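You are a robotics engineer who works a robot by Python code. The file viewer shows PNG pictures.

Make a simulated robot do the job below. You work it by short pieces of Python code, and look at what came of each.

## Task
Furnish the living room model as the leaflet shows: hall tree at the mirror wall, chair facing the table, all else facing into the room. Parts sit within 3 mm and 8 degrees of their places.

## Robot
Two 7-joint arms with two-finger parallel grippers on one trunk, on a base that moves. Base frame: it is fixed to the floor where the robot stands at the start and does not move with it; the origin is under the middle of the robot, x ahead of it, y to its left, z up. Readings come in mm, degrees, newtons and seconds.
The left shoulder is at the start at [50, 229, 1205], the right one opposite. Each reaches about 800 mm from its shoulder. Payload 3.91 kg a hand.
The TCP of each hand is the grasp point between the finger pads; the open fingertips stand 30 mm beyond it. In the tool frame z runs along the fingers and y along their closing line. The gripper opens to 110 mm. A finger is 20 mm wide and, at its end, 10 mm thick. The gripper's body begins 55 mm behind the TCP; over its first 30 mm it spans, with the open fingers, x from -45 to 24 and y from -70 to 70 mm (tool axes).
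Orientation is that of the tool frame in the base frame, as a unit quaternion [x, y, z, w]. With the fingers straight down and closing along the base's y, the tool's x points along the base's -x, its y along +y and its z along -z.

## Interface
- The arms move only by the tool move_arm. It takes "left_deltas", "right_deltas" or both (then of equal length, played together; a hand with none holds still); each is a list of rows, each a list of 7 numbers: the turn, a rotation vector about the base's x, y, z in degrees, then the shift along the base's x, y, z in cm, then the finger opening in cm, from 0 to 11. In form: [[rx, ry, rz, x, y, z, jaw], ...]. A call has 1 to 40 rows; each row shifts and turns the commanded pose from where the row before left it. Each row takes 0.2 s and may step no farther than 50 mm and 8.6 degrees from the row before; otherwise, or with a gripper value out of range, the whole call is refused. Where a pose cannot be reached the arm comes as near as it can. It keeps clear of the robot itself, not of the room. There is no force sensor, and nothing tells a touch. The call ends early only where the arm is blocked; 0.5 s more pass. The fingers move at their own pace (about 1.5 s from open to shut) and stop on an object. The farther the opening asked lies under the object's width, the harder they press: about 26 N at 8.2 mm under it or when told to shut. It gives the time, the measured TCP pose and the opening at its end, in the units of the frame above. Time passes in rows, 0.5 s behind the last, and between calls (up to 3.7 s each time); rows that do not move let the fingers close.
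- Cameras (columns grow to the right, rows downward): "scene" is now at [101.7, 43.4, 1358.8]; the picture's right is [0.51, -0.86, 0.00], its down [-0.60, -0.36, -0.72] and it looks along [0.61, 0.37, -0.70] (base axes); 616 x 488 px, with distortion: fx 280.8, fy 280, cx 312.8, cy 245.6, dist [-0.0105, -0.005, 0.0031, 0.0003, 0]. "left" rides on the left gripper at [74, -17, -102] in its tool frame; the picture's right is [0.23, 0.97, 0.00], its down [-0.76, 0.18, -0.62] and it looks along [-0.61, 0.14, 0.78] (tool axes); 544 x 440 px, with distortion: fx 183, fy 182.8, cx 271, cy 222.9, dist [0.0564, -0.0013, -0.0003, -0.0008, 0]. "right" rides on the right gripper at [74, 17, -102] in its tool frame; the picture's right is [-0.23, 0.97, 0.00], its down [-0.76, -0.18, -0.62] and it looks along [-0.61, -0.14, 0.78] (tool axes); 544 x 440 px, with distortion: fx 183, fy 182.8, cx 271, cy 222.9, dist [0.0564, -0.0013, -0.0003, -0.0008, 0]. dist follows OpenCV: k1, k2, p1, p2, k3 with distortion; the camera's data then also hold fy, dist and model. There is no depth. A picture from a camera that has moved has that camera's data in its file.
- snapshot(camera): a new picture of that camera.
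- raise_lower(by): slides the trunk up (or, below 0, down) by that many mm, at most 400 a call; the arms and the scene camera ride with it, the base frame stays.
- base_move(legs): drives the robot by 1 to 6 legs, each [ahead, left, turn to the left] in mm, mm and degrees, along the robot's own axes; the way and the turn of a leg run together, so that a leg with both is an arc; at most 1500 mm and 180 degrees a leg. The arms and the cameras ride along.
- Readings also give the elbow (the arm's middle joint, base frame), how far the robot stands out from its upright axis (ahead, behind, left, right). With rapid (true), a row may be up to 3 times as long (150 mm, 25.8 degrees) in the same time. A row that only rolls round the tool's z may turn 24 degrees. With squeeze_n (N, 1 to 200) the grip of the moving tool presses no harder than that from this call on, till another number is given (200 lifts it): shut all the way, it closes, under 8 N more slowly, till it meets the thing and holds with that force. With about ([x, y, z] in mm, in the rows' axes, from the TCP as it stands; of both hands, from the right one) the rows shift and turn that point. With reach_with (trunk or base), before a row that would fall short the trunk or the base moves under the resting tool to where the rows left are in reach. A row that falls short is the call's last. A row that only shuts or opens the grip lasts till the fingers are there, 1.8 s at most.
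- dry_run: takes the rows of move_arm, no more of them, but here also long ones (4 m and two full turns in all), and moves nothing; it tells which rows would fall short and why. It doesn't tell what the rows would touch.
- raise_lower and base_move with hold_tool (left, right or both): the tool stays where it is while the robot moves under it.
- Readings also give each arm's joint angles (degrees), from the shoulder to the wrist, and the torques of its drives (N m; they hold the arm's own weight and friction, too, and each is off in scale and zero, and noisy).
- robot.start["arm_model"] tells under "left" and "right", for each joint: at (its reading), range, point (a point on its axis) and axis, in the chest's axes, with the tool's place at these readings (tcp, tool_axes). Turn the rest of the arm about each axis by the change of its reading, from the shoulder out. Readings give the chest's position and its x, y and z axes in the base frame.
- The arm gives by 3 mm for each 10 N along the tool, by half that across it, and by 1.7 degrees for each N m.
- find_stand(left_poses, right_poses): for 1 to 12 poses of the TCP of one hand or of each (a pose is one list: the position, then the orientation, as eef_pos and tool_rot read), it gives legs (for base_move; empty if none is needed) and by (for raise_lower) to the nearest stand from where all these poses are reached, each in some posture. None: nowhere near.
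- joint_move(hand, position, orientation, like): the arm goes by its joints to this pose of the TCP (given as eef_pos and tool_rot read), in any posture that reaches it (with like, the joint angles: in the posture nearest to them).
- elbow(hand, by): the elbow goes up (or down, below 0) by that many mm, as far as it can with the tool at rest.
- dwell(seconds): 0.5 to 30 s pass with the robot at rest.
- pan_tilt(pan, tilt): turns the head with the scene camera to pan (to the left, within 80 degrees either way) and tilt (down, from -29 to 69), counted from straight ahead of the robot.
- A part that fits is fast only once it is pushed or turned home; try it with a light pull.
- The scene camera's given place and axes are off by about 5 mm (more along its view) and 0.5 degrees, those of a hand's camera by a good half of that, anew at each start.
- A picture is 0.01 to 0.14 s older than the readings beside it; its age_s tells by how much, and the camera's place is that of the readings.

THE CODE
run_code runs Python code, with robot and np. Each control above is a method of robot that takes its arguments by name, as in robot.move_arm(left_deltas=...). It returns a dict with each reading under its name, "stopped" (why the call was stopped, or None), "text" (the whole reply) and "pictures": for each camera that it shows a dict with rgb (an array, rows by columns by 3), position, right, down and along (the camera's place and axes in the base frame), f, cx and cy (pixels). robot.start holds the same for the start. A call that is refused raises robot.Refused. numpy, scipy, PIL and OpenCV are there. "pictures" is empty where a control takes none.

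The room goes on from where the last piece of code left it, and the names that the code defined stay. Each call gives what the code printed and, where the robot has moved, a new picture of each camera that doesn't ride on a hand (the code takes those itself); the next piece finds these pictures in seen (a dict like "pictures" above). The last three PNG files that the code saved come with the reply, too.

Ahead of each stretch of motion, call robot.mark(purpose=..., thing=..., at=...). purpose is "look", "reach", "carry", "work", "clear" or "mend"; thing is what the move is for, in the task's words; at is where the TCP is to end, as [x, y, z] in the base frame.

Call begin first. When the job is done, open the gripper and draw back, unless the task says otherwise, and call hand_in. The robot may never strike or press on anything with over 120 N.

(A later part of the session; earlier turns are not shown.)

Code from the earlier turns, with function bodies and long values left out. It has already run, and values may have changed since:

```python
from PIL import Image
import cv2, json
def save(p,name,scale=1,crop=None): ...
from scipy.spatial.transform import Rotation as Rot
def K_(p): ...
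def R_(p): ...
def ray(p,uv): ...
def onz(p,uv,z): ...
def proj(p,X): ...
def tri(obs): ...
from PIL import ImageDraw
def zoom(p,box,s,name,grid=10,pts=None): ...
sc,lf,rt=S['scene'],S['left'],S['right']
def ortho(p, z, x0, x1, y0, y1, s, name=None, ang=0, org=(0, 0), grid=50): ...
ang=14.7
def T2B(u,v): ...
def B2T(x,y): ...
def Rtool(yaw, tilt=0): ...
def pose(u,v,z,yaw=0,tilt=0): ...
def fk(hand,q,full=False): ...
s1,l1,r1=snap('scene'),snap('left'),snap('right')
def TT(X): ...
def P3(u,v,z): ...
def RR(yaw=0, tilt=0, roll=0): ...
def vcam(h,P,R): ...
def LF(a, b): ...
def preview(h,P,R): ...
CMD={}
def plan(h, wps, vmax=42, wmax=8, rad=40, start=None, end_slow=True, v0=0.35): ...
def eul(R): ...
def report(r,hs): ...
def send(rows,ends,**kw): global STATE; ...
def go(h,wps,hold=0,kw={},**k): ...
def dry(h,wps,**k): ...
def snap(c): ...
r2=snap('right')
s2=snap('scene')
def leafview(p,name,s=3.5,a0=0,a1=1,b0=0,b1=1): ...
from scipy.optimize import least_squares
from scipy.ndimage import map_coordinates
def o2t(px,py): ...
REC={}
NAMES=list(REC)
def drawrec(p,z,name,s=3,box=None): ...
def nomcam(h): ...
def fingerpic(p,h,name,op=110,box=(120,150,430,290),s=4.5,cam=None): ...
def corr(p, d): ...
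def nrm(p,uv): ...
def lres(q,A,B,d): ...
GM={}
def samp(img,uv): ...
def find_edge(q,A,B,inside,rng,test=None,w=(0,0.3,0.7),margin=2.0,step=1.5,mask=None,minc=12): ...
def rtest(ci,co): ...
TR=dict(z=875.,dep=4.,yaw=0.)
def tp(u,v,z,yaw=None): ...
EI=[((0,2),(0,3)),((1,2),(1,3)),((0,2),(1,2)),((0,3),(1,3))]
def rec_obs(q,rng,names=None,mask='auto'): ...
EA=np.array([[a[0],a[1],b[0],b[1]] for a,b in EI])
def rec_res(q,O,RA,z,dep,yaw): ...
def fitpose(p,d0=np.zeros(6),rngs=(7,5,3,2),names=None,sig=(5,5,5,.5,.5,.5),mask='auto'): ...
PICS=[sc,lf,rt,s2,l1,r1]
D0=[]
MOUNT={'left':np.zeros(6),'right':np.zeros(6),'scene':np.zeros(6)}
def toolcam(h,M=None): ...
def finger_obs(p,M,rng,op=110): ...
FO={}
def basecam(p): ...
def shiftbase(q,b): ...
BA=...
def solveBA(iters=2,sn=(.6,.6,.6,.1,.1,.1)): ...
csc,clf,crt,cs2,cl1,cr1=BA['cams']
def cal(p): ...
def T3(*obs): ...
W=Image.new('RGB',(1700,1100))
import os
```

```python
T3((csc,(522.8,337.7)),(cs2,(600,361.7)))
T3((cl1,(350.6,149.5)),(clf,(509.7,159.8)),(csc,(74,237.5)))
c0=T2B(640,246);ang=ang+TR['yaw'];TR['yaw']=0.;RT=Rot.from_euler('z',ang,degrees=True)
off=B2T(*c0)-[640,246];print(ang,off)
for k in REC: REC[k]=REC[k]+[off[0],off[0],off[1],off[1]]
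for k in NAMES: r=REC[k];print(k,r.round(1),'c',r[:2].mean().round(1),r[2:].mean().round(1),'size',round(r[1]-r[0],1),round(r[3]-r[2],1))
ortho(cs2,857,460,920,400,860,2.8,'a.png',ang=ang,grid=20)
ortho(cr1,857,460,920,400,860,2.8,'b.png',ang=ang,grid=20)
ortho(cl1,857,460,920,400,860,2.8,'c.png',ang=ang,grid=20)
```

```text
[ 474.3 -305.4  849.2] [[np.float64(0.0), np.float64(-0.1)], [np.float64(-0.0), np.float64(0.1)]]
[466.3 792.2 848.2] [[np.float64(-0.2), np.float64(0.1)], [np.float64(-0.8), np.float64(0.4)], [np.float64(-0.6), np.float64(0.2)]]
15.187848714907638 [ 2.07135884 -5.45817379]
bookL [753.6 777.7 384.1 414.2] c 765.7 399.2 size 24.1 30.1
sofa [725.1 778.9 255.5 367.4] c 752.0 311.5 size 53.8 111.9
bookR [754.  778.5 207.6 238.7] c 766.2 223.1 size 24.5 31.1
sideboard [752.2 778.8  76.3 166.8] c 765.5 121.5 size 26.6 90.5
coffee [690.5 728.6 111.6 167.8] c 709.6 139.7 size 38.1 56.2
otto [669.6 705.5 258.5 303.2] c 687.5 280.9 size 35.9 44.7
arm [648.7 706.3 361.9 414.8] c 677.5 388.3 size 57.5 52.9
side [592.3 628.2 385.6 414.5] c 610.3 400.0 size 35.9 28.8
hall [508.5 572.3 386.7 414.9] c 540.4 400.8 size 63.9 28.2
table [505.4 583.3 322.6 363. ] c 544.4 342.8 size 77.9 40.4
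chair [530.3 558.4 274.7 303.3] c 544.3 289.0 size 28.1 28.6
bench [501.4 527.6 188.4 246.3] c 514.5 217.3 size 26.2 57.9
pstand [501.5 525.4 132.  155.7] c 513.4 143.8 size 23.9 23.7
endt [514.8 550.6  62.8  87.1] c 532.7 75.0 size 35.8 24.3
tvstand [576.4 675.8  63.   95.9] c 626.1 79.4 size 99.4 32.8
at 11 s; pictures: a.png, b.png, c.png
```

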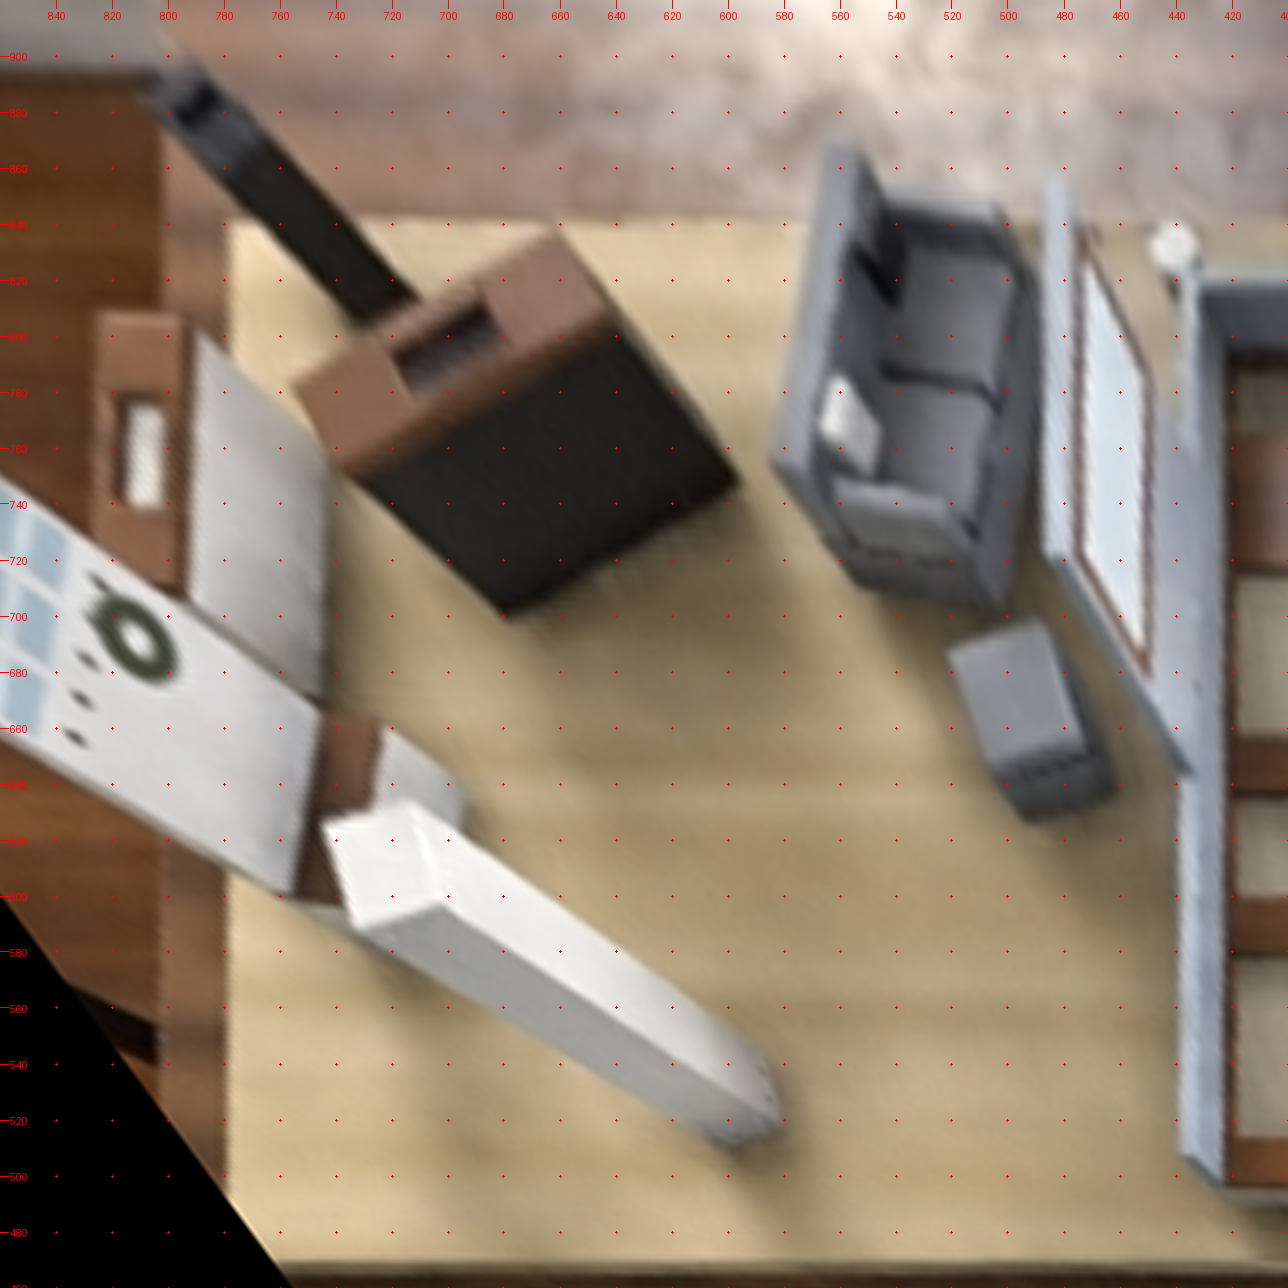

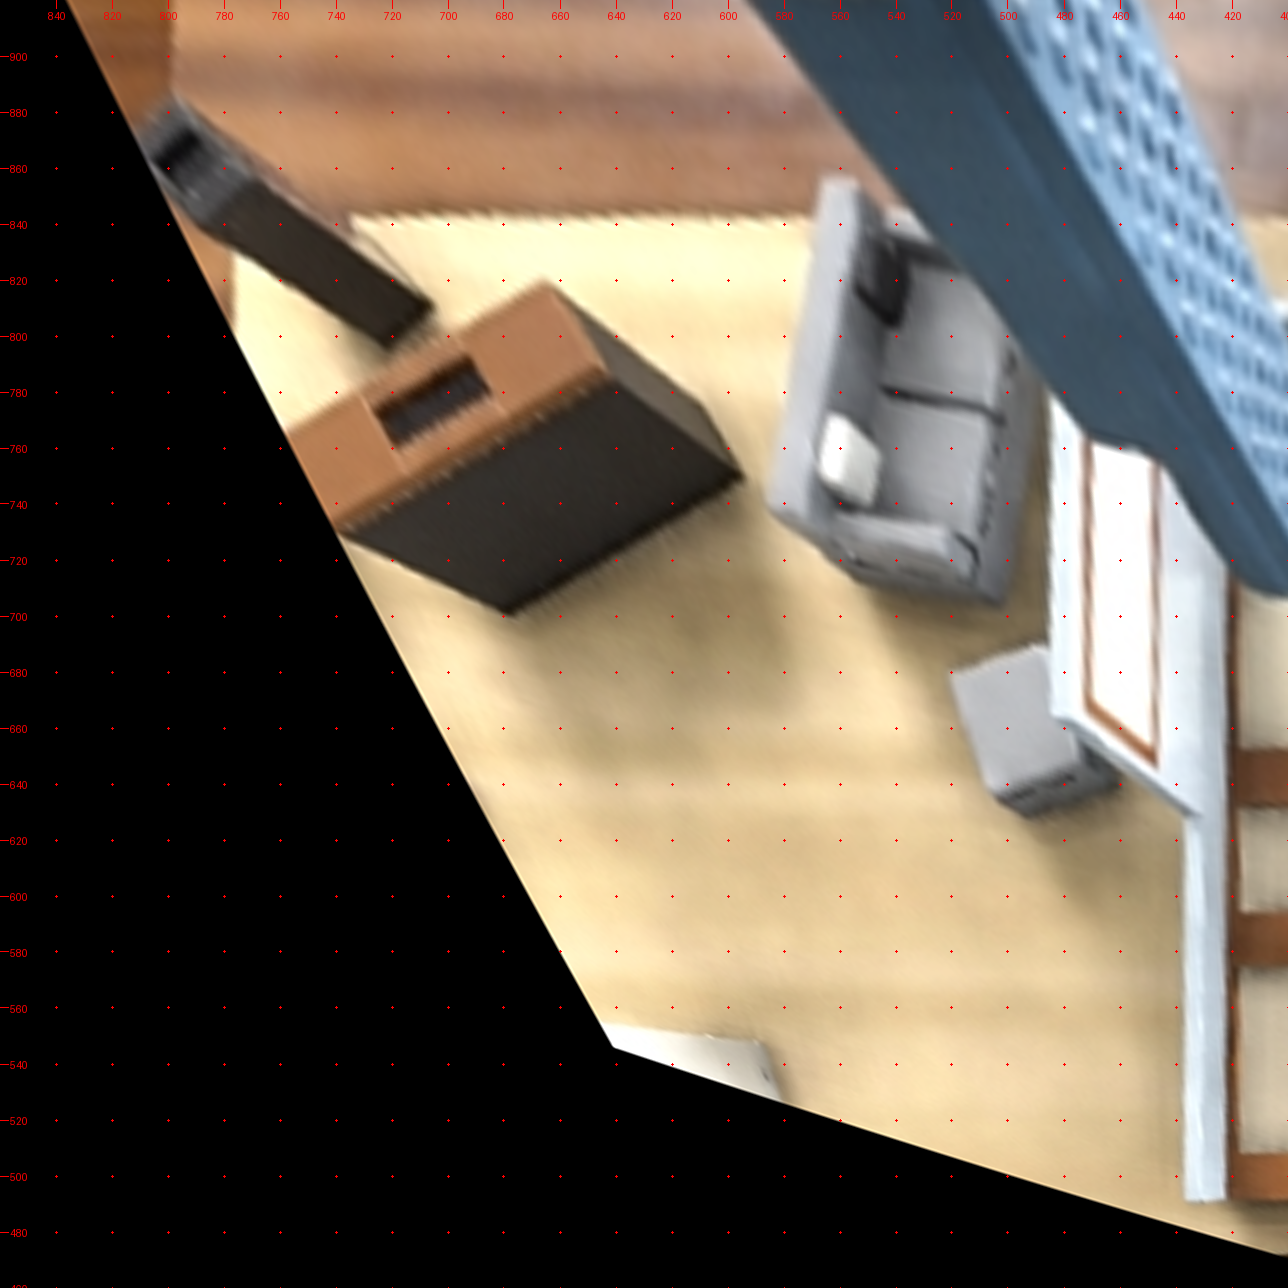

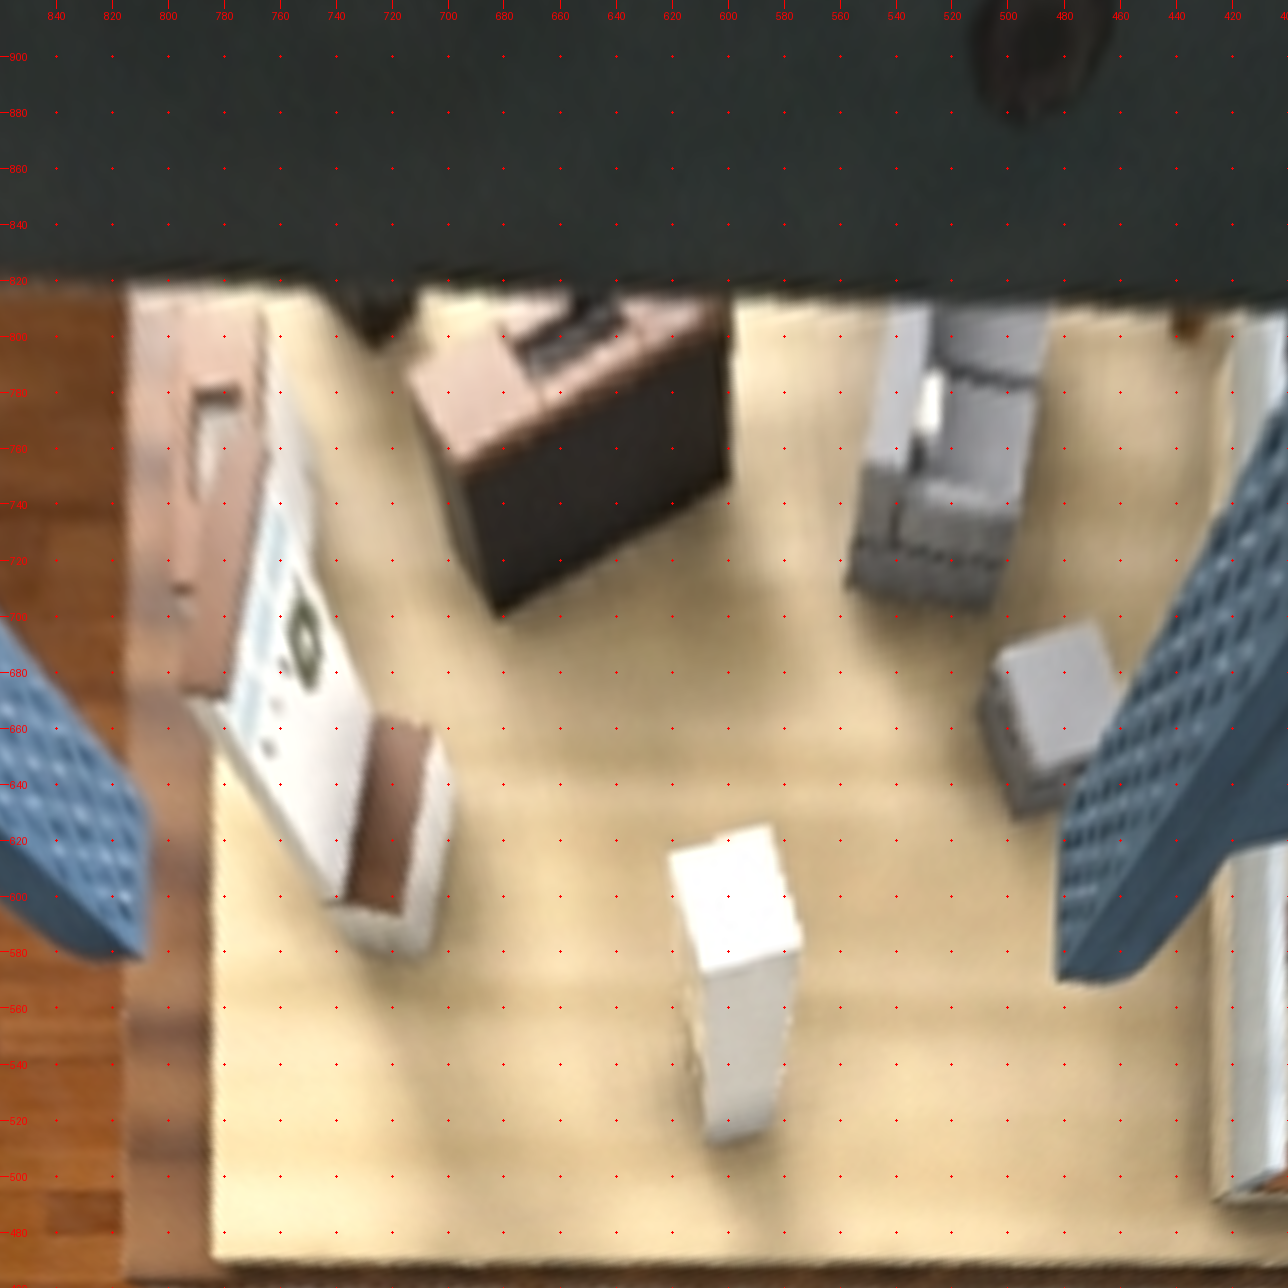

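```python
def oL(c,x,y): return (c,proj(c,[P3(920-y/2.8,860-x/2.8,857)])[0])
RO=Rot.from_euler('z',14.7,degrees=True)
def oR(c,x,y): return (c,proj(c,[RO.apply([880-y/3,80-x/3,856])])[0])
def T3(*obs):
    X,e=tri(obs);print('  ',TT(X),np.abs(e).max());return TT(X)
def quad(name,f,views):
    print(name);n=len(list(views.values())[0]);cams={'s':cs2,'r':cr1,'l':cl1,'c':csc}
    X=np.array([T3(*[f(cams[k],*v[i]) for k,v in views.items() if v[i]]) for i in range(n)])
    if n==4:
        e1=(X[1]-X[0]+X[2]-X[3])/2;e2=(X[3]-X[0]+X[2]-X[1])/2
        print('   c',X.mean(0).round(1),'e1',np.hypot(*e1[:2]).round(1),np.degrees(np.arctan2(e1[1],e1[0])).round(1),'e2',np.hypot(*e2[:2]).round(1),np.degrees(np.arctan2(e2[1],e2[0])).round(1))
quad('bookL',oL,dict(s=[(322,824),(413,801),(444,903),(359,930)],l=[(668,854),(769,826),(802,944),(703,973)]))
quad('tvstand',oL,dict(s=[(556,228),(614,312),(348,472),(293,386)],r=[(547,281),(606,372),(336,528),None],l=[None,None,(459,457),(409,377)]))
quad('otto',oL,dict(s=[(948,655),(1039,620),(1087,725),(997,760)],l=[(998,657),(1090,622),(1130,735),(1035,770)]))
quad('sofa',oL,dict(s=[(772,460),(828,143),(858,147),(857,585),(1003,608)],r=[(768,510),(820,178),(855,180),(857,582),(1003,603)],l=[(863,463),None,None,(846,586),(990,612)]))
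quad('sideb slot',oL,dict(s=[(118,398),(166,400),(90,580)],l=[(190,388),(240,390),(172,590)]))
quad('ped',oL,dict(s=[(195,58),(250,140),(195,180)],r=[(175,92),(258,185),(208,228)]))
quad('mirror',oL,dict(s=[(1043,552),(1070,556),(1190,772)],r=[(1050,713),(1080,718),(1196,812)]))
quad('coffee',oR,dict(s=[(148,663),(237,603),(325,738),(243,795)],r=[(153,672),(241,607),(333,735),(250,803)]))
quad('table',oR,dict(s=[(362,888),(442,780),(648,922),(572,1030)],r=[(388,945),(483,840),(695,987),(612,1090)]))
quad('side',oR,dict(s=[(667,1053),(763,986),(818,1064),(722,1131)],r=[(703,1103),(800,1038),(855,1110),(756,1182)]))
quad('chair',oR,dict(s=[(668,595),(658,688),(530,808)],r=[(720,660),(713,757),(527,803)]))
quad('bookR',lambda c,x,y:(c,(x,y)),dict(s=[(532.5,262.5),(545.5,262),(556,274.5),(542.5,276)],c=[(470.5,233.5),(483,234.3),(486.3,244.5),(473.5,243.7)]))
quad('arm',oR,dict(s=[(985,255),(1143,345),(815,445),(1000,208),(1133,283)],r=[(1045,305),(1207,400),(810,437),(1038,240),(1170,318)]))
quad('bench',oR,dict(s=[(772,100),(935,168),(975,92)],r=[(795,118),(968,192),(1003,110)]))
quad('sign,plant,lamp',oR,dict(s=[(697,313),(778,245),(665,205),(997,523)],r=[(728,355),(815,283),(685,222),(1028,557)]))
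print('hall');T3((cs2,(10,285.5)),(cl1,(318,226.5)));T3((cs2,(41.5,258)),(cl1,(294,257)))
print('tv');T3((cs2,(486.5,218)),(csc,(473,207.5)));T3((cs2,(508.5,217)),(csc,(495,211)))
print('candle');T3((cs2,(223.5,233)),(csc,(245.3,181.5)))
```

```text
bookL
   [542.3 616.4 979.4] 0.1
   [548.8 592.  979.3] 0.2
   [521.1 584.  978.8] 0.1
   [514.5 608.  977.8] 0.0
   c [531.7 600.1 978.8] e1 25.1 -74.9 e2 28.9 -163.5
tvstand
   [779.1 613.8 910.4] 0.3
   [748.2 591.9 914.3] 0.3
   [704.9 683.3 907.9] 0.9
   [729.7 698.7 910. ] 0.1
   c [740.5 646.9 910.6] e1 33.5 -146.2 e2 99.6 117.7
otto
   [669.6 509.1 877.4] 0.0
   [681.6 477.9 877.3] 0.1
   [646.8 462.9 874.1] 0.5
   [635.9 494.8 872.5] 0.5
   c [658.5 486.2 875.3] e1 33.6 -70.1 e2 37.3 -156.8
sofa
   [718.  556.7 895.2] 0.8
   [819.5 535.5 899.8] 0.3
   [823.1 528.1 895.2] 0.0
   [714.7 557.2 852.3] 0.1
   [707.1 504.9 851.2] 0.3
sideb slot
   [741.6 773.3 894.7] 0.3
   [740.6 757.1 895. ] 0.3
   [677.4 778.7 896.7] 0.5
ped
   [847.1 741.9 899.8] 0.2
   [826.  728.4 892.4] 1.7
   [813.1 746.7 891.5] 2.3
mirror
   [620.9 424.9 973.2] 0.1
   [619.6 417.3 973.5] 0.2
   [620.1 420.1 890.6] 0.2
coffee
   [653.6  28.  863.5] 0.0
   [675.8  -3.1 860.2] 0.0
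   [633.5 -34.  857.6] 0.4
   [610.3  -3.2 863.3] 0.1
   c [643.3  -3.1 861.2] e1 38.4 -53.7 e2 52.9 -144.0
table
   [560.  -24.5 894.1] 0.4
   [589.7 -46.8 900.3] 0.0
   [ 545.4 -108.2  901.4] 0.1
   [515.1 -88.  896.8] 0.1
   c [552.6 -66.9 898.2] e1 36.8 -35.3 e2 76.7 -125.5
side
   [ 510.9 -121.7  890.6] 0.0
   [ 530.6 -150.3  891.9] 0.1
   [ 508.3 -170.6  888.3] 0.1
   [ 486.8 -138.9  889.8] 0.1
   c [ 509.2 -145.4  890.2] e1 36.5 -55.7 e2 29.8 -141.1
chair
   [ 640.5 -111.5  906.2] 0.1
   [ 611.6 -107.2  907.8] 0.0
   [ 612.4 -104.5  852. ] 0.0
bookR
   [ 599.5 -180.3  981.1] 0.5
   [ 597.9 -201.6  984.7] 0.1
   [ 570.9 -204.5  982.7] 0.2
   [ 571.2 -182.9  979. ] 0.2
   c [ 584.9 -192.3  981.9] e1 21.5 -92.5 e2 27.8 -174.3
arm
   [ 744.8 -210.4  903.5] 0.0
   [ 716.  -256.5  904.5] 0.0
   [ 736.1 -203.6  849.4] 0.1
   [ 775.2 -229.9  887.8] 0.0
   [ 751.4 -271.2  887.5] 0.1
bench
   [ 822.  -168.   876.8] 0.1
   [ 793.6 -214.5  882.8] 0.1
   [ 822.8 -231.8  878.2] 0.1
sign,plant,lamp
   [ 739.5 -132.1  890.7] 0.3
   [ 760.4 -157.4  891.3] 0.1
   [ 790.8 -134.9  874.9] 0.1
   [ 679.7 -231.4  884.1] 0.1
   c [ 742.6 -164.   885.2] e1 75.0 28.3 e2 41.1 -110.9
hall
   [584.7 736.3 972.4] 0.3
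   [640.7 704.2 992.8] 4.9
tv
   [ 830.7 -245.9  890.7] 0.1
   [ 829.2 -301.9  892.7] 0.4
candle
   [808.9 430.7 876.5] 0.1
at 11 s; pictures: none, as the robot has not moved
```

```python
ZM=851.
q=toolcam('right')
for uv in [(368,181),(378,180),(395,196),(420,221)]:
    d=ray(q,[uv])[0];t=(10-q['position'][0])/d[0];print(uv,(q['position']+t*d).round(1))
print(TT(CMD['right'][0]),eul(CMD['right'][1]))
dry('right',[(P3(643,-3,925),RR(-54),72),(P3(643,-3,887),None,72),(P3(643,-3,950),None,72),(P3(710,140,950),RR(0),72),(P3(710,140,900),None,72)])
```

```text
(368, 181) [10.  62.7  1. ]
(378, 180) [10.  67.8 -0.2]
(395, 196) [ 10.   68.  -19.1]
(420, 221) [ 10.   67.5 -40.1]
[ 875.7   82.5 1090. ] [ 2.51 45.   -0.  ]
21 every row is in reach
at 11 s; pictures: scene
```

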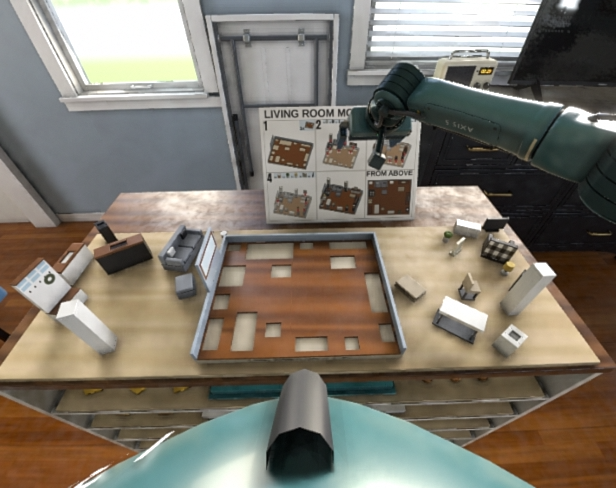

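```python
robot.mark(purpose="reach",thing="coffee table",at=list(P3(643,-3,887)))
go('right',[(P3(665,5,1000),RR(-48,4),72),(P3(643,-3,928),RR(-54),72)])
p=snap('right');a1=cal(p)
zoom(p,(60,0,500,280),3,'a.png',grid=20);zoom(p,(220,130,330,240),10,'b.png')
```

```text
right cmd [643.  -3. 928.] [-54.  -0.   0.] | got [643.5  -3.5 929.2] [-53.87  -0.     0.  ] open 71.6 q [78.9, 45.6, -90.3, 95.9, -98.6, 82.7, -76.5]
t 14.1 chest z 1205.3 stopped: None
at 14 s; pictures: scene, a.png, b.png
```

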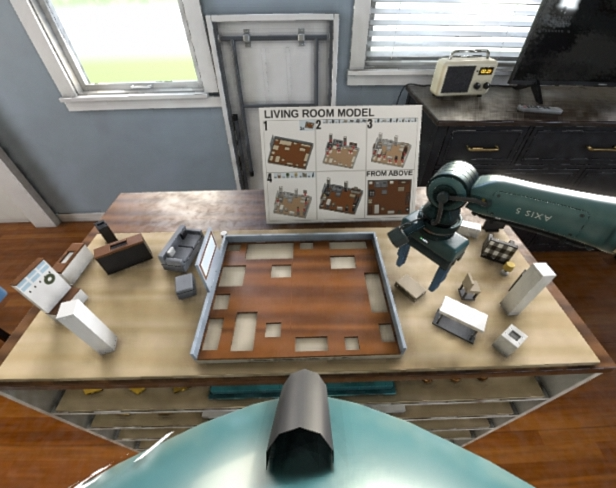

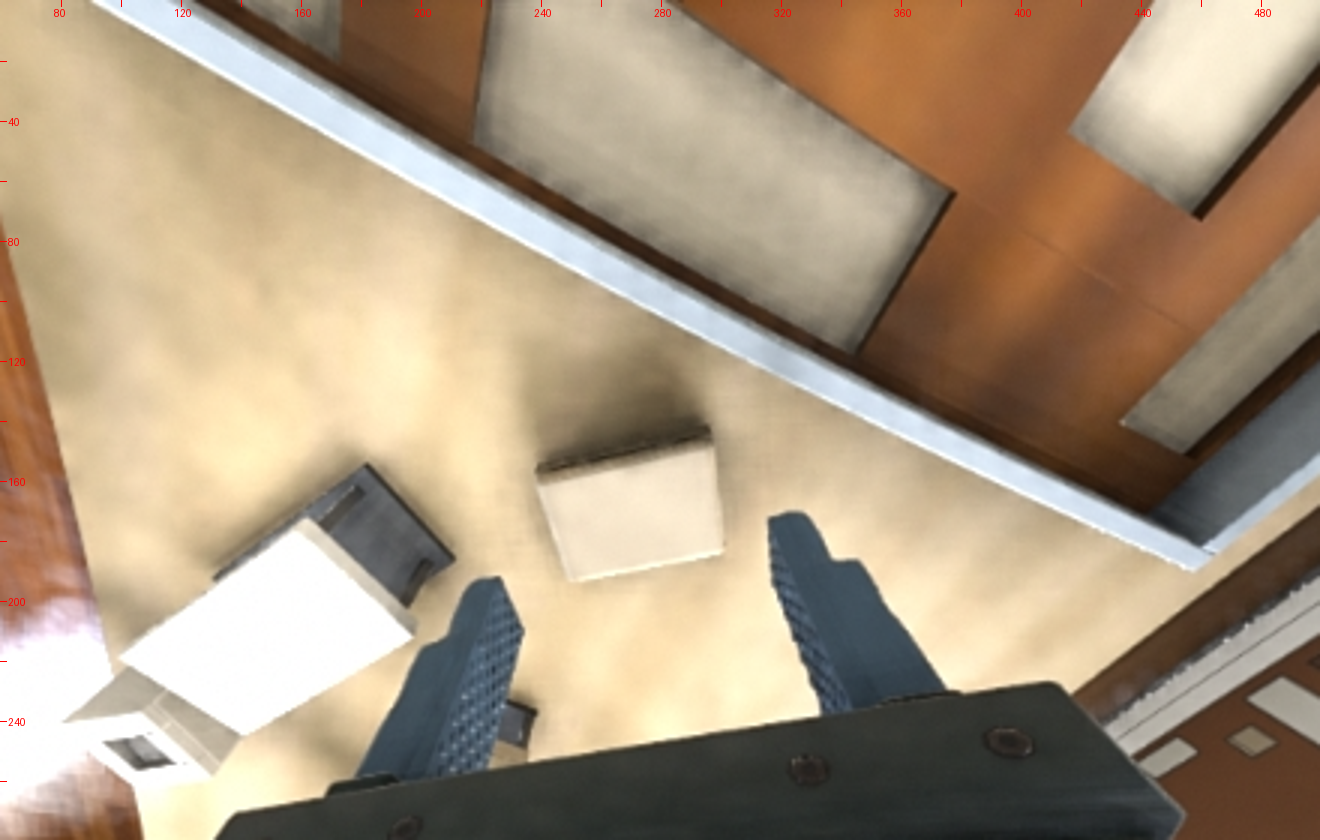

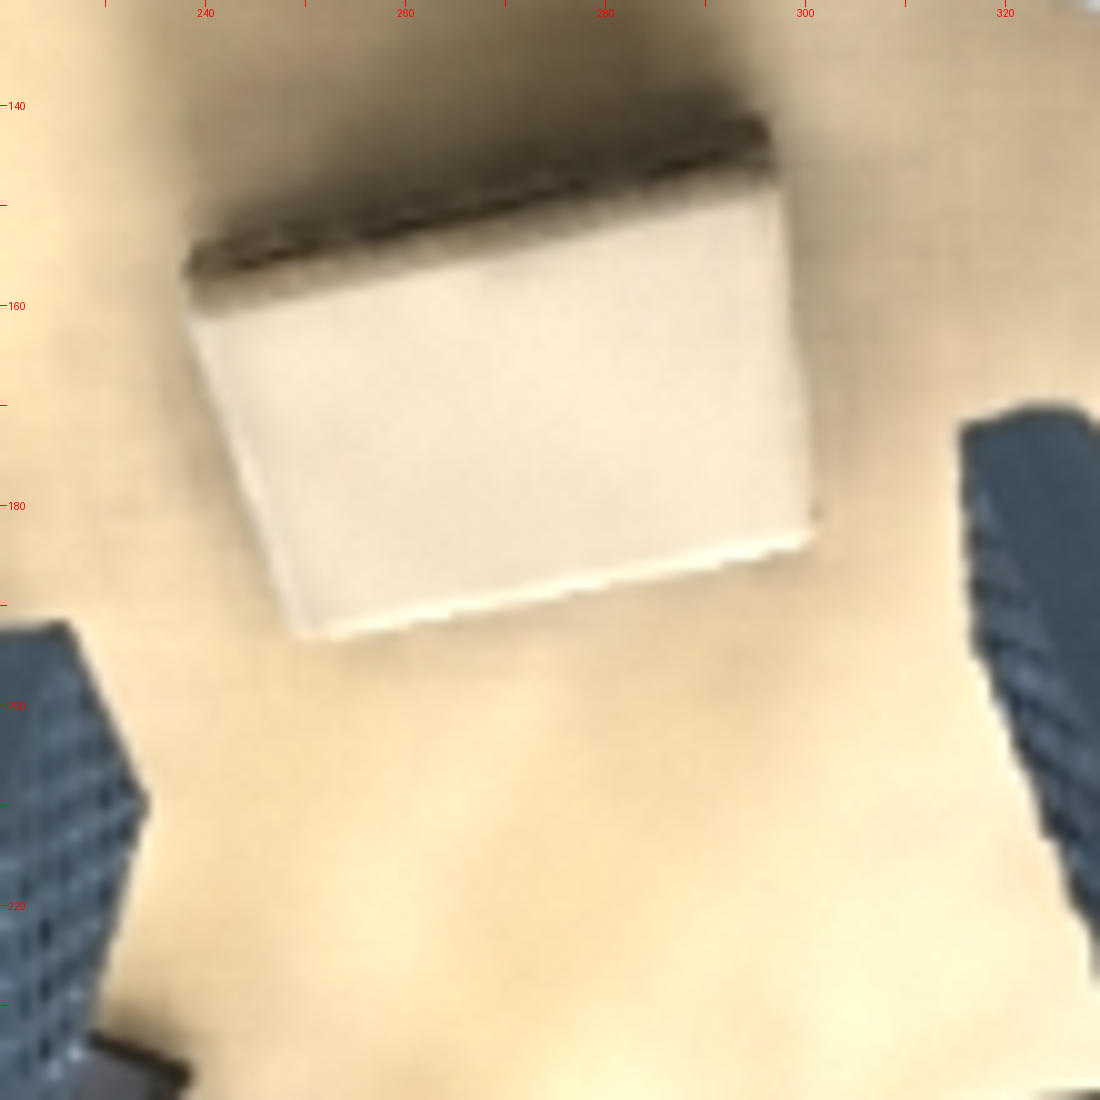

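```python
def boxpts(b): return np.array([[x,y,z] for x in b[:2] for y in b[2:4] for z in b[4:6]],float)
BODY={'right':[(0,330),(100,300),(122,272),(135,266),(203,256),(357,228),(410,222),(460,290),(544,370),(544,440),(0,440)],'left':[(0,330),(45,295),(105,232),(174,238),(346,266),(420,274),(462,335),(544,430),(544,440),(0,440)]}
def gmask(p):
    h=p['cam']
    if h=='scene': return None
    op=p['st'][h+'_opening'];q=toolcam(h);m=np.zeros((440,544),np.uint8);cv2.fillPoly(m,[np.array(BODY[h])],1)
    for s in(-1,1):
        for b in [(-10,10,s*op/2,s*(op/2+9),0,30),(-10,10,s*op/2,s*(op/2+13.5),-45,0),(-12,14,s*op/2,s*(op/2+16),-55,-42)]:
            cv2.fillConvexPoly(m,cv2.convexHull(np.round(proj(q,boxpts(b))).astype(np.int32)),1)
    return cv2.dilate(m,np.ones((5,5),np.uint8))
_rec_obs=rec_obs
def rec_obs(q,rng,names=None,mask='auto'):
    if isinstance(mask,str):
        mask=gmask(q)
        if q.get('xmask') is not None: mask=q['xmask'] if mask is None else mask|q['xmask']
    return _rec_obs(q,rng,names,mask)
def addBA(p,names=None,stand=1,fingers=True):
    b=basecam(p);b['names']=names
    d,O,m=fitpose(corr(b,MOUNT[p['cam']]),rngs=(4,2.5,1.5),names=names,sig=(1,1,1,.2,.2,.2));print('pre',d.round(2),len(O),round(m,2))
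    BA['pics'].append(b);BA['obs'].append(O);BA['stand'].append(stand);BA['noise'].append(np.zeros(6))
    h=p['cam']
    if fingers and h in FO: FO[h]=np.concatenate([FO[h],finger_obs(p,MOUNT[h],2,p['st'][h+'_opening'])])
addBA(p,['tvstand','coffee','sideboard','endt'])
solveBA(2)
```

```text
pre [-1.96 -2.8  -0.64  0.07  0.48  0.35] 178 0.36
left [1.21 0.16 5.48 0.13 0.13 0.04]
right [-0.13  1.37 -0.87 -0.32 -0.07 -0.13]
scene [ 3.59 -1.61  1.3  -0.39  0.15  0.31]
sd [0.28 0.34 0.22 0.12 0.1  0.08 0.27 0.3  0.19 0.11 0.09 0.07 1.54 1.22
 0.86 0.12 0.14 0.1  0.87 0.97 0.09 0.69 0.3  0.13]
b [-0.2   0.41 -0.06] {'z': np.float64(867.3318121937801), 'dep': np.float64(4.025781368596437), 'yaw': np.float64(0.07957313086046813)}
scene 0 [ 0.01  0.12 -0.27  0.01 -0.01  0.02] 325 0.13
left 1 [ 0.05  0.1   0.03 -0.03  0.02  0.01] 212 0.1
right 2 [ 0.14  0.16 -0.03 -0.04  0.    0.01] 387 0.09
scene 7 [ 0.07 -0.16  0.28 -0.02  0.02 -0.  ] 568 0.11
left 4 [ 0.09 -0.37 -0.15  0.04  0.   -0.  ] 360 0.09
right 5 [-0.16  0.24  0.09 -0.04 -0.05  0.  ] 647 0.13
right 8 [-0.04 -0.43 -0.17  0.02 -0.01  0.01] 182 0.07
bookL [754.8 779.4 382.5 413. ] c 767.1 397.8 size 24.6 30.5
sofa [726.3 780.5 254.  366.3] c 753.4 310.1 size 54.3 112.3
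bookR [755.3 780.1 205.8 237.2] c 767.7 221.5 size 24.9 31.4
sideboard [753.  780.4  74.1 165.1] c 766.7 119.6 size 27.3 91.0
coffee [691.5 730.2 109.2 166.2] c 710.8 137.7 size 38.8 57.0
otto [670.6 706.8 257.1 302. ] c 688.7 279.6 size 36.2 44.9
arm [649.7 707.6 360.8 413.9] c 678.7 387.3 size 57.9 53.1
side [593.2 629.3 384.6 413.7] c 611.3 399.1 size 36.2 29.1
hall [509.2 573.3 385.8 414.2] c 541.2 400.0 size 64.1 28.3
table [506.  584.3 321.5 362.2] c 545.2 341.8 size 78.3 40.7
chair [530.9 559.2 273.4 302.3] c 545.0 287.8 size 28.3 28.8
bench [501.8 528.2 187.1 245.2] c 515.0 216.1 size 26.4 58.1
pstand [501.8 525.9 130.5 154.3] c 513.8 142.4 size 24.1 23.8
endt [515.1 551.5  60.7  85.5] c 533.3 73.1 size 36.4 24.8
tvstand [576.6 677.5  60.8  94.2] c 627.1 77.5 size 100.9 33.4
at 14 s; pictures: none, as the robot has not moved
```

```python
csc,clf,crt,cs2,cl1,cr1,a1=BA['cams']
def edges_of(b):
    E=[]
    for ax in range(3):
        o=[k for k in range(3) if k!=ax]
        for i in(0,1):
            for j in(0,1):
                A=np.zeros(3);A[o[0]]=b[2*o[0]+i];A[o[1]]=b[2*o[1]+j];B=A.copy();A[ax]=b[2*ax];B[ax]=b[2*ax+1]
                n1=np.zeros(3);n1[o[0]]=2*i-1;n2=np.zeros(3);n2[o[1]]=2*j-1
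                kind='v' if ax==2 else ('t' if j==1 else 'b')
                E.append((A,B,n1,n2,kind))
    return E
def hit(c,X,b,eps=.3):
    lo=np.array(b[0::2])+eps;hi=np.array(b[1::2])-eps;d=X-c
    with np.errstate(all='ignore'): t1=(lo-c)/d;t2=(hi-c)/d
    a=np.minimum(t1,t2).max(1);e=np.maximum(t1,t2).min(1);return (a<e)&(a<.999)
def ppose(x): return P3(x['u'],x['v'],x['z']),RT*Rot.from_euler('ZYX',[x['yaw'],x.get('ry',0),x.get('rx',0)],degrees=True)
def vis_edges(q,model,x,pose=ppose):
    P,R=pose(x);c=R.inv().apply(q['position']-P);bs=model(x);out=[]
    for bi,(b,kinds) in enumerate(bs):
        for ei,(A,B,n1,n2,kind) in enumerate(edges_of(b)):
            f1,f2=(c-A)@n1>0,(c-A)@n2>0
            if not(f1 or f2): continue
            sil=f1!=f2
            use=(kind in kinds and sil) or (kind.upper() in kinds)
            ts=np.linspace(0,1,21);X=A+ts[:,None]*(B-A);ok=np.ones(21,bool)
            for bj,(b2,_) in enumerate(bs):
                if bj!=bi: ok&=~hit(c,X,b2)
            i=0
            while i<21:
                if ok[i]:
                    j=i
                    while j<20 and ok[j+1]: j+=1
                    if j>i: out.append((bi,ei,P+R.apply(X[i]),P+R.apply(X[j]),use,sil))
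                    i=j
                i+=1
    return out
def part_obs(q,model,x,rng,pose=ppose,minc=14):
    O=[];m=gmask(q) if q.get('mask') is None else q['mask'];P,R=pose(x)
    for bi,ei,A,B,use,sil in vis_edges(q,model,x,pose):
        if not use: continue
        pts=find_edge(q,A,B,P+R.apply([0.1,0.2,3]),rng,w=None,margin=1.5,mask=m,minc=minc)
        if len(pts):
            for d in nrm(q,pts): O.append([bi,ei,*d])
    return np.array(O).reshape(-1,5)
def part_res(q,model,x,O,pose=ppose):
    P,R=pose(x);E=np.array([[(e[0],e[1]) for e in edges_of(b)] for b,_ in model(x)])
    e=E[O[:,0].astype(int),O[:,1].astype(int)]
    return lres(q,P+R.apply(e[:,0]),P+R.apply(e[:,1]),O[:,2:])
def fitpart(qs,model,x0,free,rngs=(3,2,1.5,1.2),pose=ppose,minc=14,quiet=False):
    x=dict(x0);ks=list(free);sig=np.array([free[k] for k in ks]);v0=np.array([x.get(k,0) for k in ks],float);v=v0.copy()
    for rg in rngs:
        Os=[part_obs(q,model,x,rg,pose,minc) for q in qs]
        def f(v):
            y=dict(x);y.update(zip(ks,v));r=np.concatenate([part_res(q,model,y,O,pose) for q,O in zip(qs,Os) if len(O)])/.3
            return np.r_[np.sign(r)*np.sqrt(np.log1p(r*r))*.5,(v-v0)/sig]
        s=least_squares(f,v);v=s.x;x.update(zip(ks,map(float,v)))
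    sd=np.sqrt(np.diag(np.linalg.inv(s.jac.T@s.jac)))
    if not quiet: print({k:(round(x[k],1),round(float(e),1)) for k,e in zip(ks,sd)},[(len(O),round(float(np.median(abs(part_res(q,model,x,O,pose)))),2)) for q,O in zip(qs,Os) if len(O)])
    x['_O']=Os;return x
def overlay(q,items,size=700,pad=14,pose=ppose,recs=()):
    V=[e for model,x in items for e in vis_edges(q,model,x,pose)]
    uv=proj(q,[e[2] for e in V]+[e[3] for e in V]);c=(uv.min(0)+uv.max(0))/2;r=(uv.max(0)-uv.min(0)).max()/2+pad
    box=tuple(int(round(t)) for t in(c[0]-r,c[1]-r));box=box+(box[0]+int(2*r),box[1]+int(2*r));s=size/int(2*r)
    im=zoom(q,box,s,'/tmp/t.jpg');d=ImageDraw.Draw(im)
    def seg(A,B,col): d.line([tuple(t) for t in (proj(q,np.linspace(A,B,6))-box[:2]+.5)*s],fill=col)
    for e in V: seg(e[2],e[3],(255,0,0) if e[4] else (255,0,255))
    for n in recs:
        u0,u1,v0,v1=REC[n];z=TR['z'];L=[tp(u0,v0,z),tp(u1,v0,z),tp(u1,v1,z),tp(u0,v1,z)]
        for i in range(4): seg(L[i],L[(i+1)%4],(0,255,0))
    return im
def sheet(ims,name,cols=2):
    w=max(i.width for i in ims);h=max(i.height for i in ims);W=Image.new('RGB',(w*min(cols,len(ims)),h*((len(ims)+cols-1)//cols)))
    for k,i in enumerate(ims): W.paste(i,(w*(k%cols),h*(k//cols)))
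    W.save(name)
def mbox(kinds='tv'): return lambda x:[((-x['D']/2,x['D']/2,-x['W']/2,x['W']/2,0,x['H']),kinds)]
def mtable(x): return [((-x['D']/2,x['D']/2,-x['W']/2,x['W']/2,x['H']-x['t'],x['H']),'tbv'),((-x['D2']/2,x['D2']/2,-x['W2']/2,x['W2']/2,0,x['t2']),'tbv')]
PT={}
PT['table']=fitpart([a1,csc,crt,cs2,cr1],mtable,dict(u=553,v=-68,z=850,yaw=-35,D=38,W=76,H=47,t=4,D2=38,W2=76,t2=2.5),dict(u=3,v=3,z=3,yaw=3,D=2,W=2,H=3,t=2,D2=2,W2=2,t2=1),rngs=(4,3,2,1.5))
def mcof(x): return [((-x['D']/2,x['D']/2,-x['W']/2,x['W']/2,x['H']-x['t'],x['H']),'tbv'),((-x['D2']/2,x['D2']/2,-x['W2']/2,x['W2']/2,0,x['H']-x['t']),'')]
PT['coffee']=fitpart([a1,csc,crt,cs2,cr1],mcof,dict(u=643,v=-4,z=850,yaw=-54,D=36,W=54,H=12,t=4,D2=36,W2=54),dict(u=3,v=3,yaw=3,D=2,W=2,H=3,t=2),minc=8)
sheet([overlay(q,[(mtable,PT['table'])]) for q in [a1,csc,cs2,cr1]],'a.png')
sheet([overlay(q,[(mcof,PT['coffee'])]) for q in [a1,csc,cs2,cr1]],'b.png')
```

```text
{'u': (552.7, 0.1), 'v': (-68.3, 0.2), 'z': (851.5, 0.4), 'yaw': (-35.0, 0.2), 'D': (39.7, 0.2), 'W': (78.8, 0.4), 'H': (48.1, 0.4), 't': (5.9, 0.5), 'D2': (37.2, 0.4), 'W2': (78.6, 0.4), 't2': (3.0, 0.7)} [(154, 0.11), (97, 0.45), (89, 0.33), (90, 0.23), (116, 0.29)]
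{'u': (642.5, 0.1), 'v': (-3.6, 0.2), 'yaw': (-54.5, 0.3), 'D': (34.6, 0.5), 'W': (54.6, 0.3), 'H': (14.2, 0.7), 't': (2.1, 0.9)} [(93, 0.15), (33, 0.16), (27, 0.25), (41, 0.26), (48, 0.11)]
at 14 s; pictures: a.png, b.png
```

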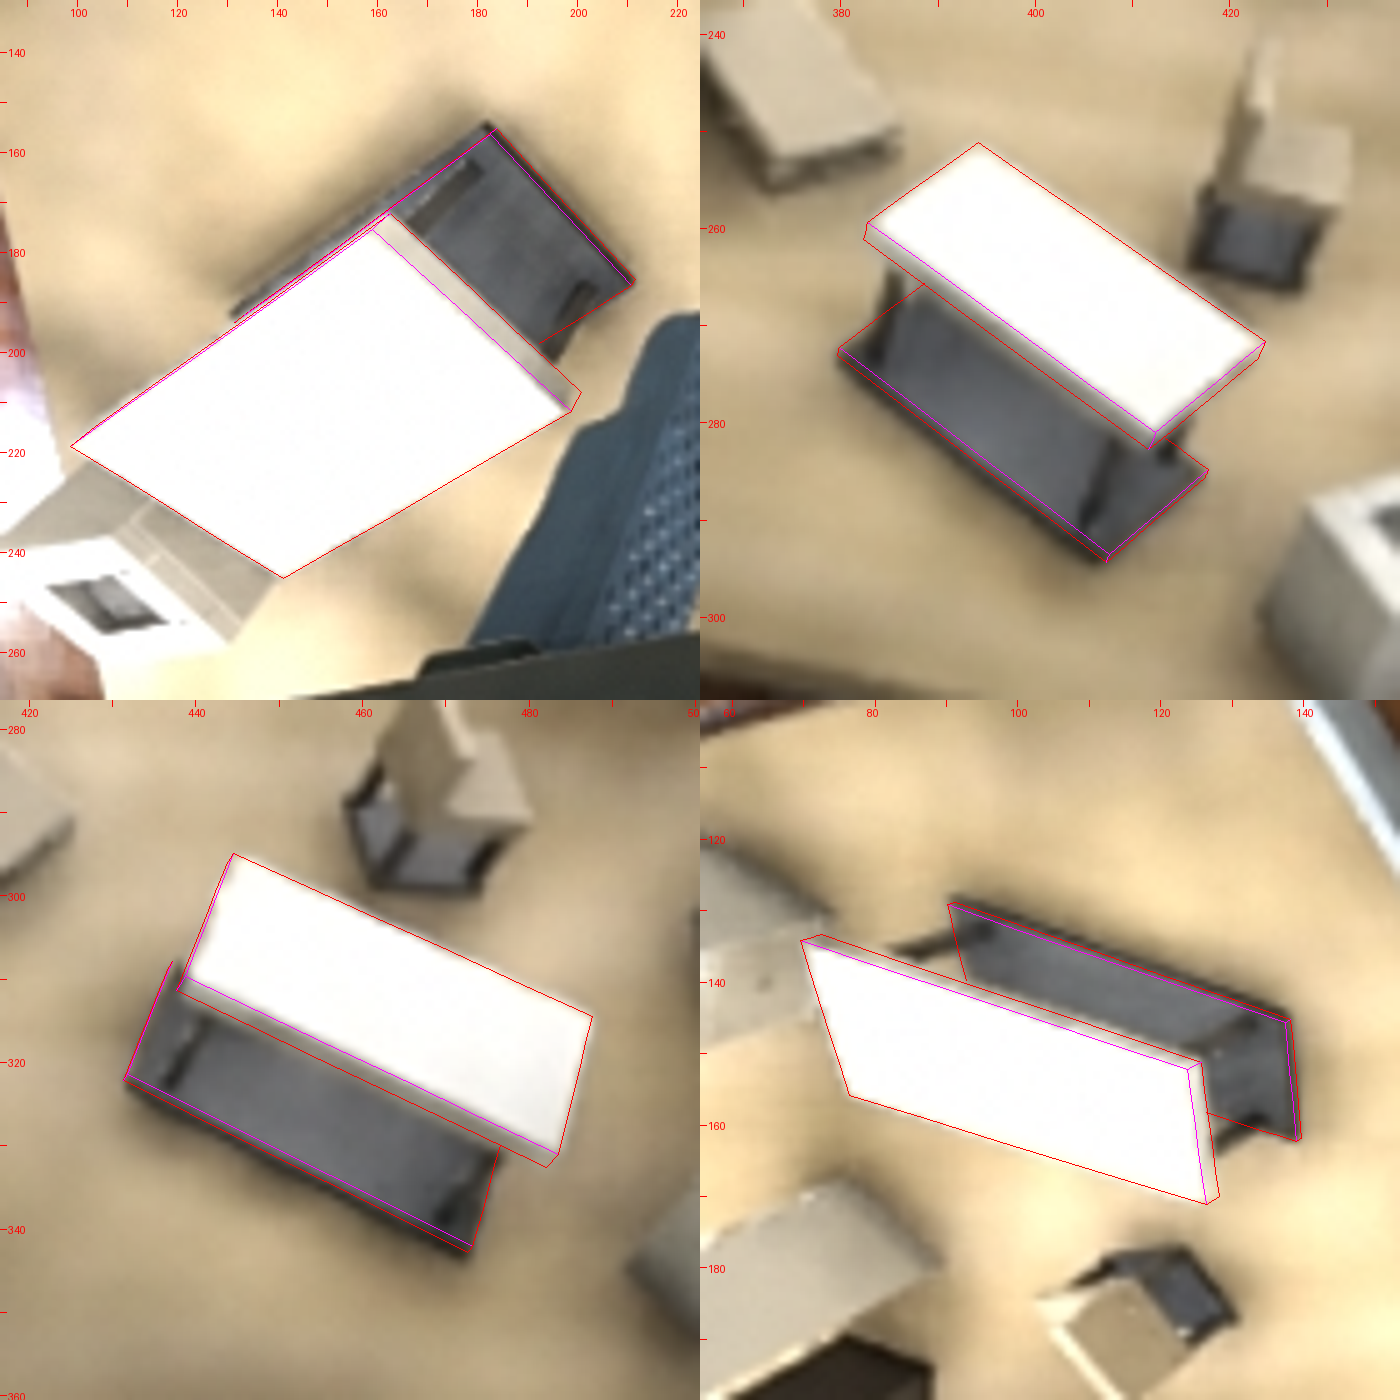

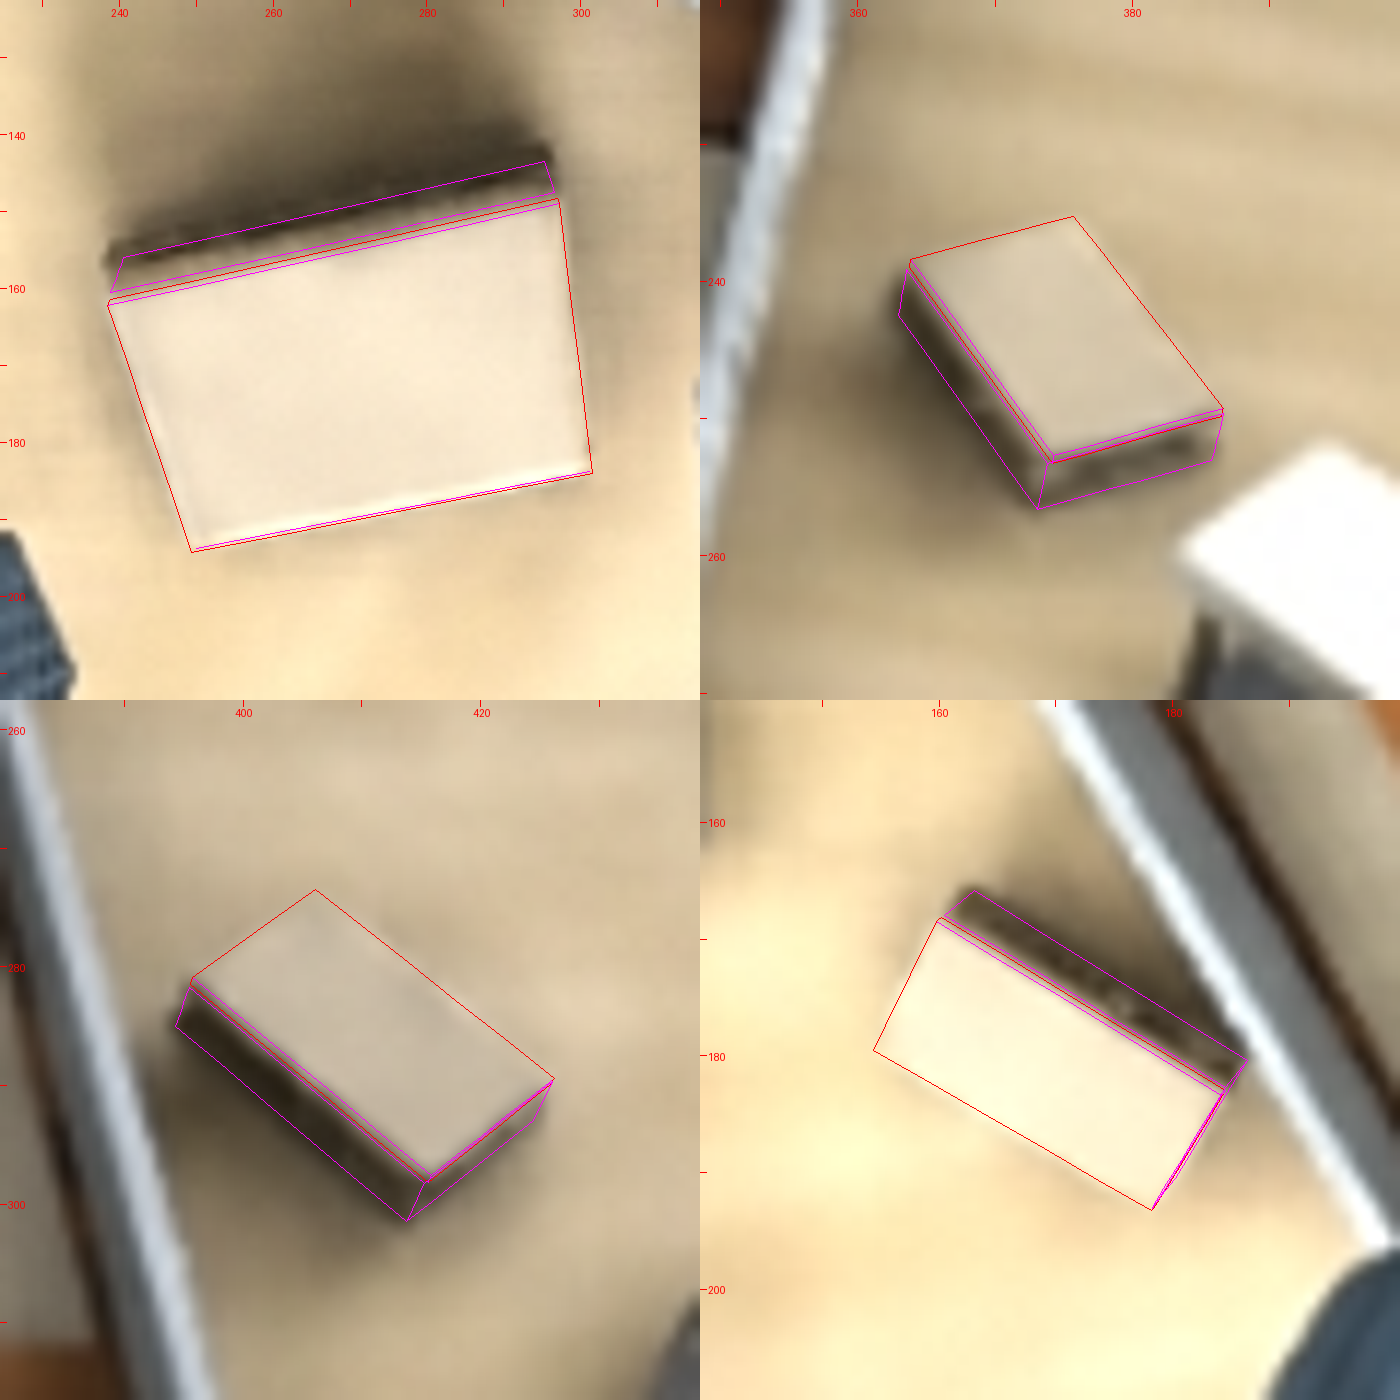

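```python
def loc(x,X): P,R=ppose(x);return R.inv().apply(np.atleast_2d(X)-P).round(1)
x=PT['coffee']
for z in (848,850,852): print(z,loc(x,onz(a1,[(238.5,154.3),(295.9,141.2)],z)), loc(PT['table'],onz(a1,[(130,192),(181.6,153.7),(211.3,185.3)],z)))
for z in (861,863,865): print(z,loc(x,onz(a1,[(238.1,160),(297.6,148),(301.3,183.8),(248.6,193.9)],z)))
sheet([zoom(a1,(170,145,220,195),14,'/tmp/t.jpg'),zoom(cr1,(85,120,145,180),11,'/tmp/t.jpg'),zoom(csc,(372,255,425,305),13,'/tmp/t.jpg'),zoom(cs2,(425,300,480,350),12,'/tmp/t.jpg')],'a.png')
```

```text
848 [[-19.4 -28.9  -2. ]
 [-19.2  28.   -2. ]] [[-20.7 -44.7  -3.5]
 [-20.5  36.7  -3.5]
 [ 19.3  37.1  -3.5]]
850 [[-20.  -28.4   0. ]
 [-19.8  27.9   0. ]] [[-20.7 -42.7  -1.5]
 [-20.6  37.9  -1.5]
 [ 18.8  38.3  -1.5]]
852 [[-20.6 -28.    2. ]
 [-20.4  27.7   2. ]] [[-20.8 -40.6   0.5]
 [-20.7  39.    0.5]
 [ 18.3  39.4   0.5]]
861 [[-18.3 -27.8  11. ]
 [-17.   27.9  11. ]
 [ 18.7  27.3  11. ]
 [ 18.4 -28.9  11. ]]
863 [[-18.9 -27.3  13. ]
 [-17.7  27.8  13. ]
 [ 17.6  27.1  13. ]
 [ 17.3 -28.3  13. ]]
865 [[-19.5 -26.8  15. ]
 [-18.3  27.6  15. ]
 [ 16.6  27.   15. ]
 [ 16.2 -27.8  15. ]]
at 14 s; pictures: a.png
```

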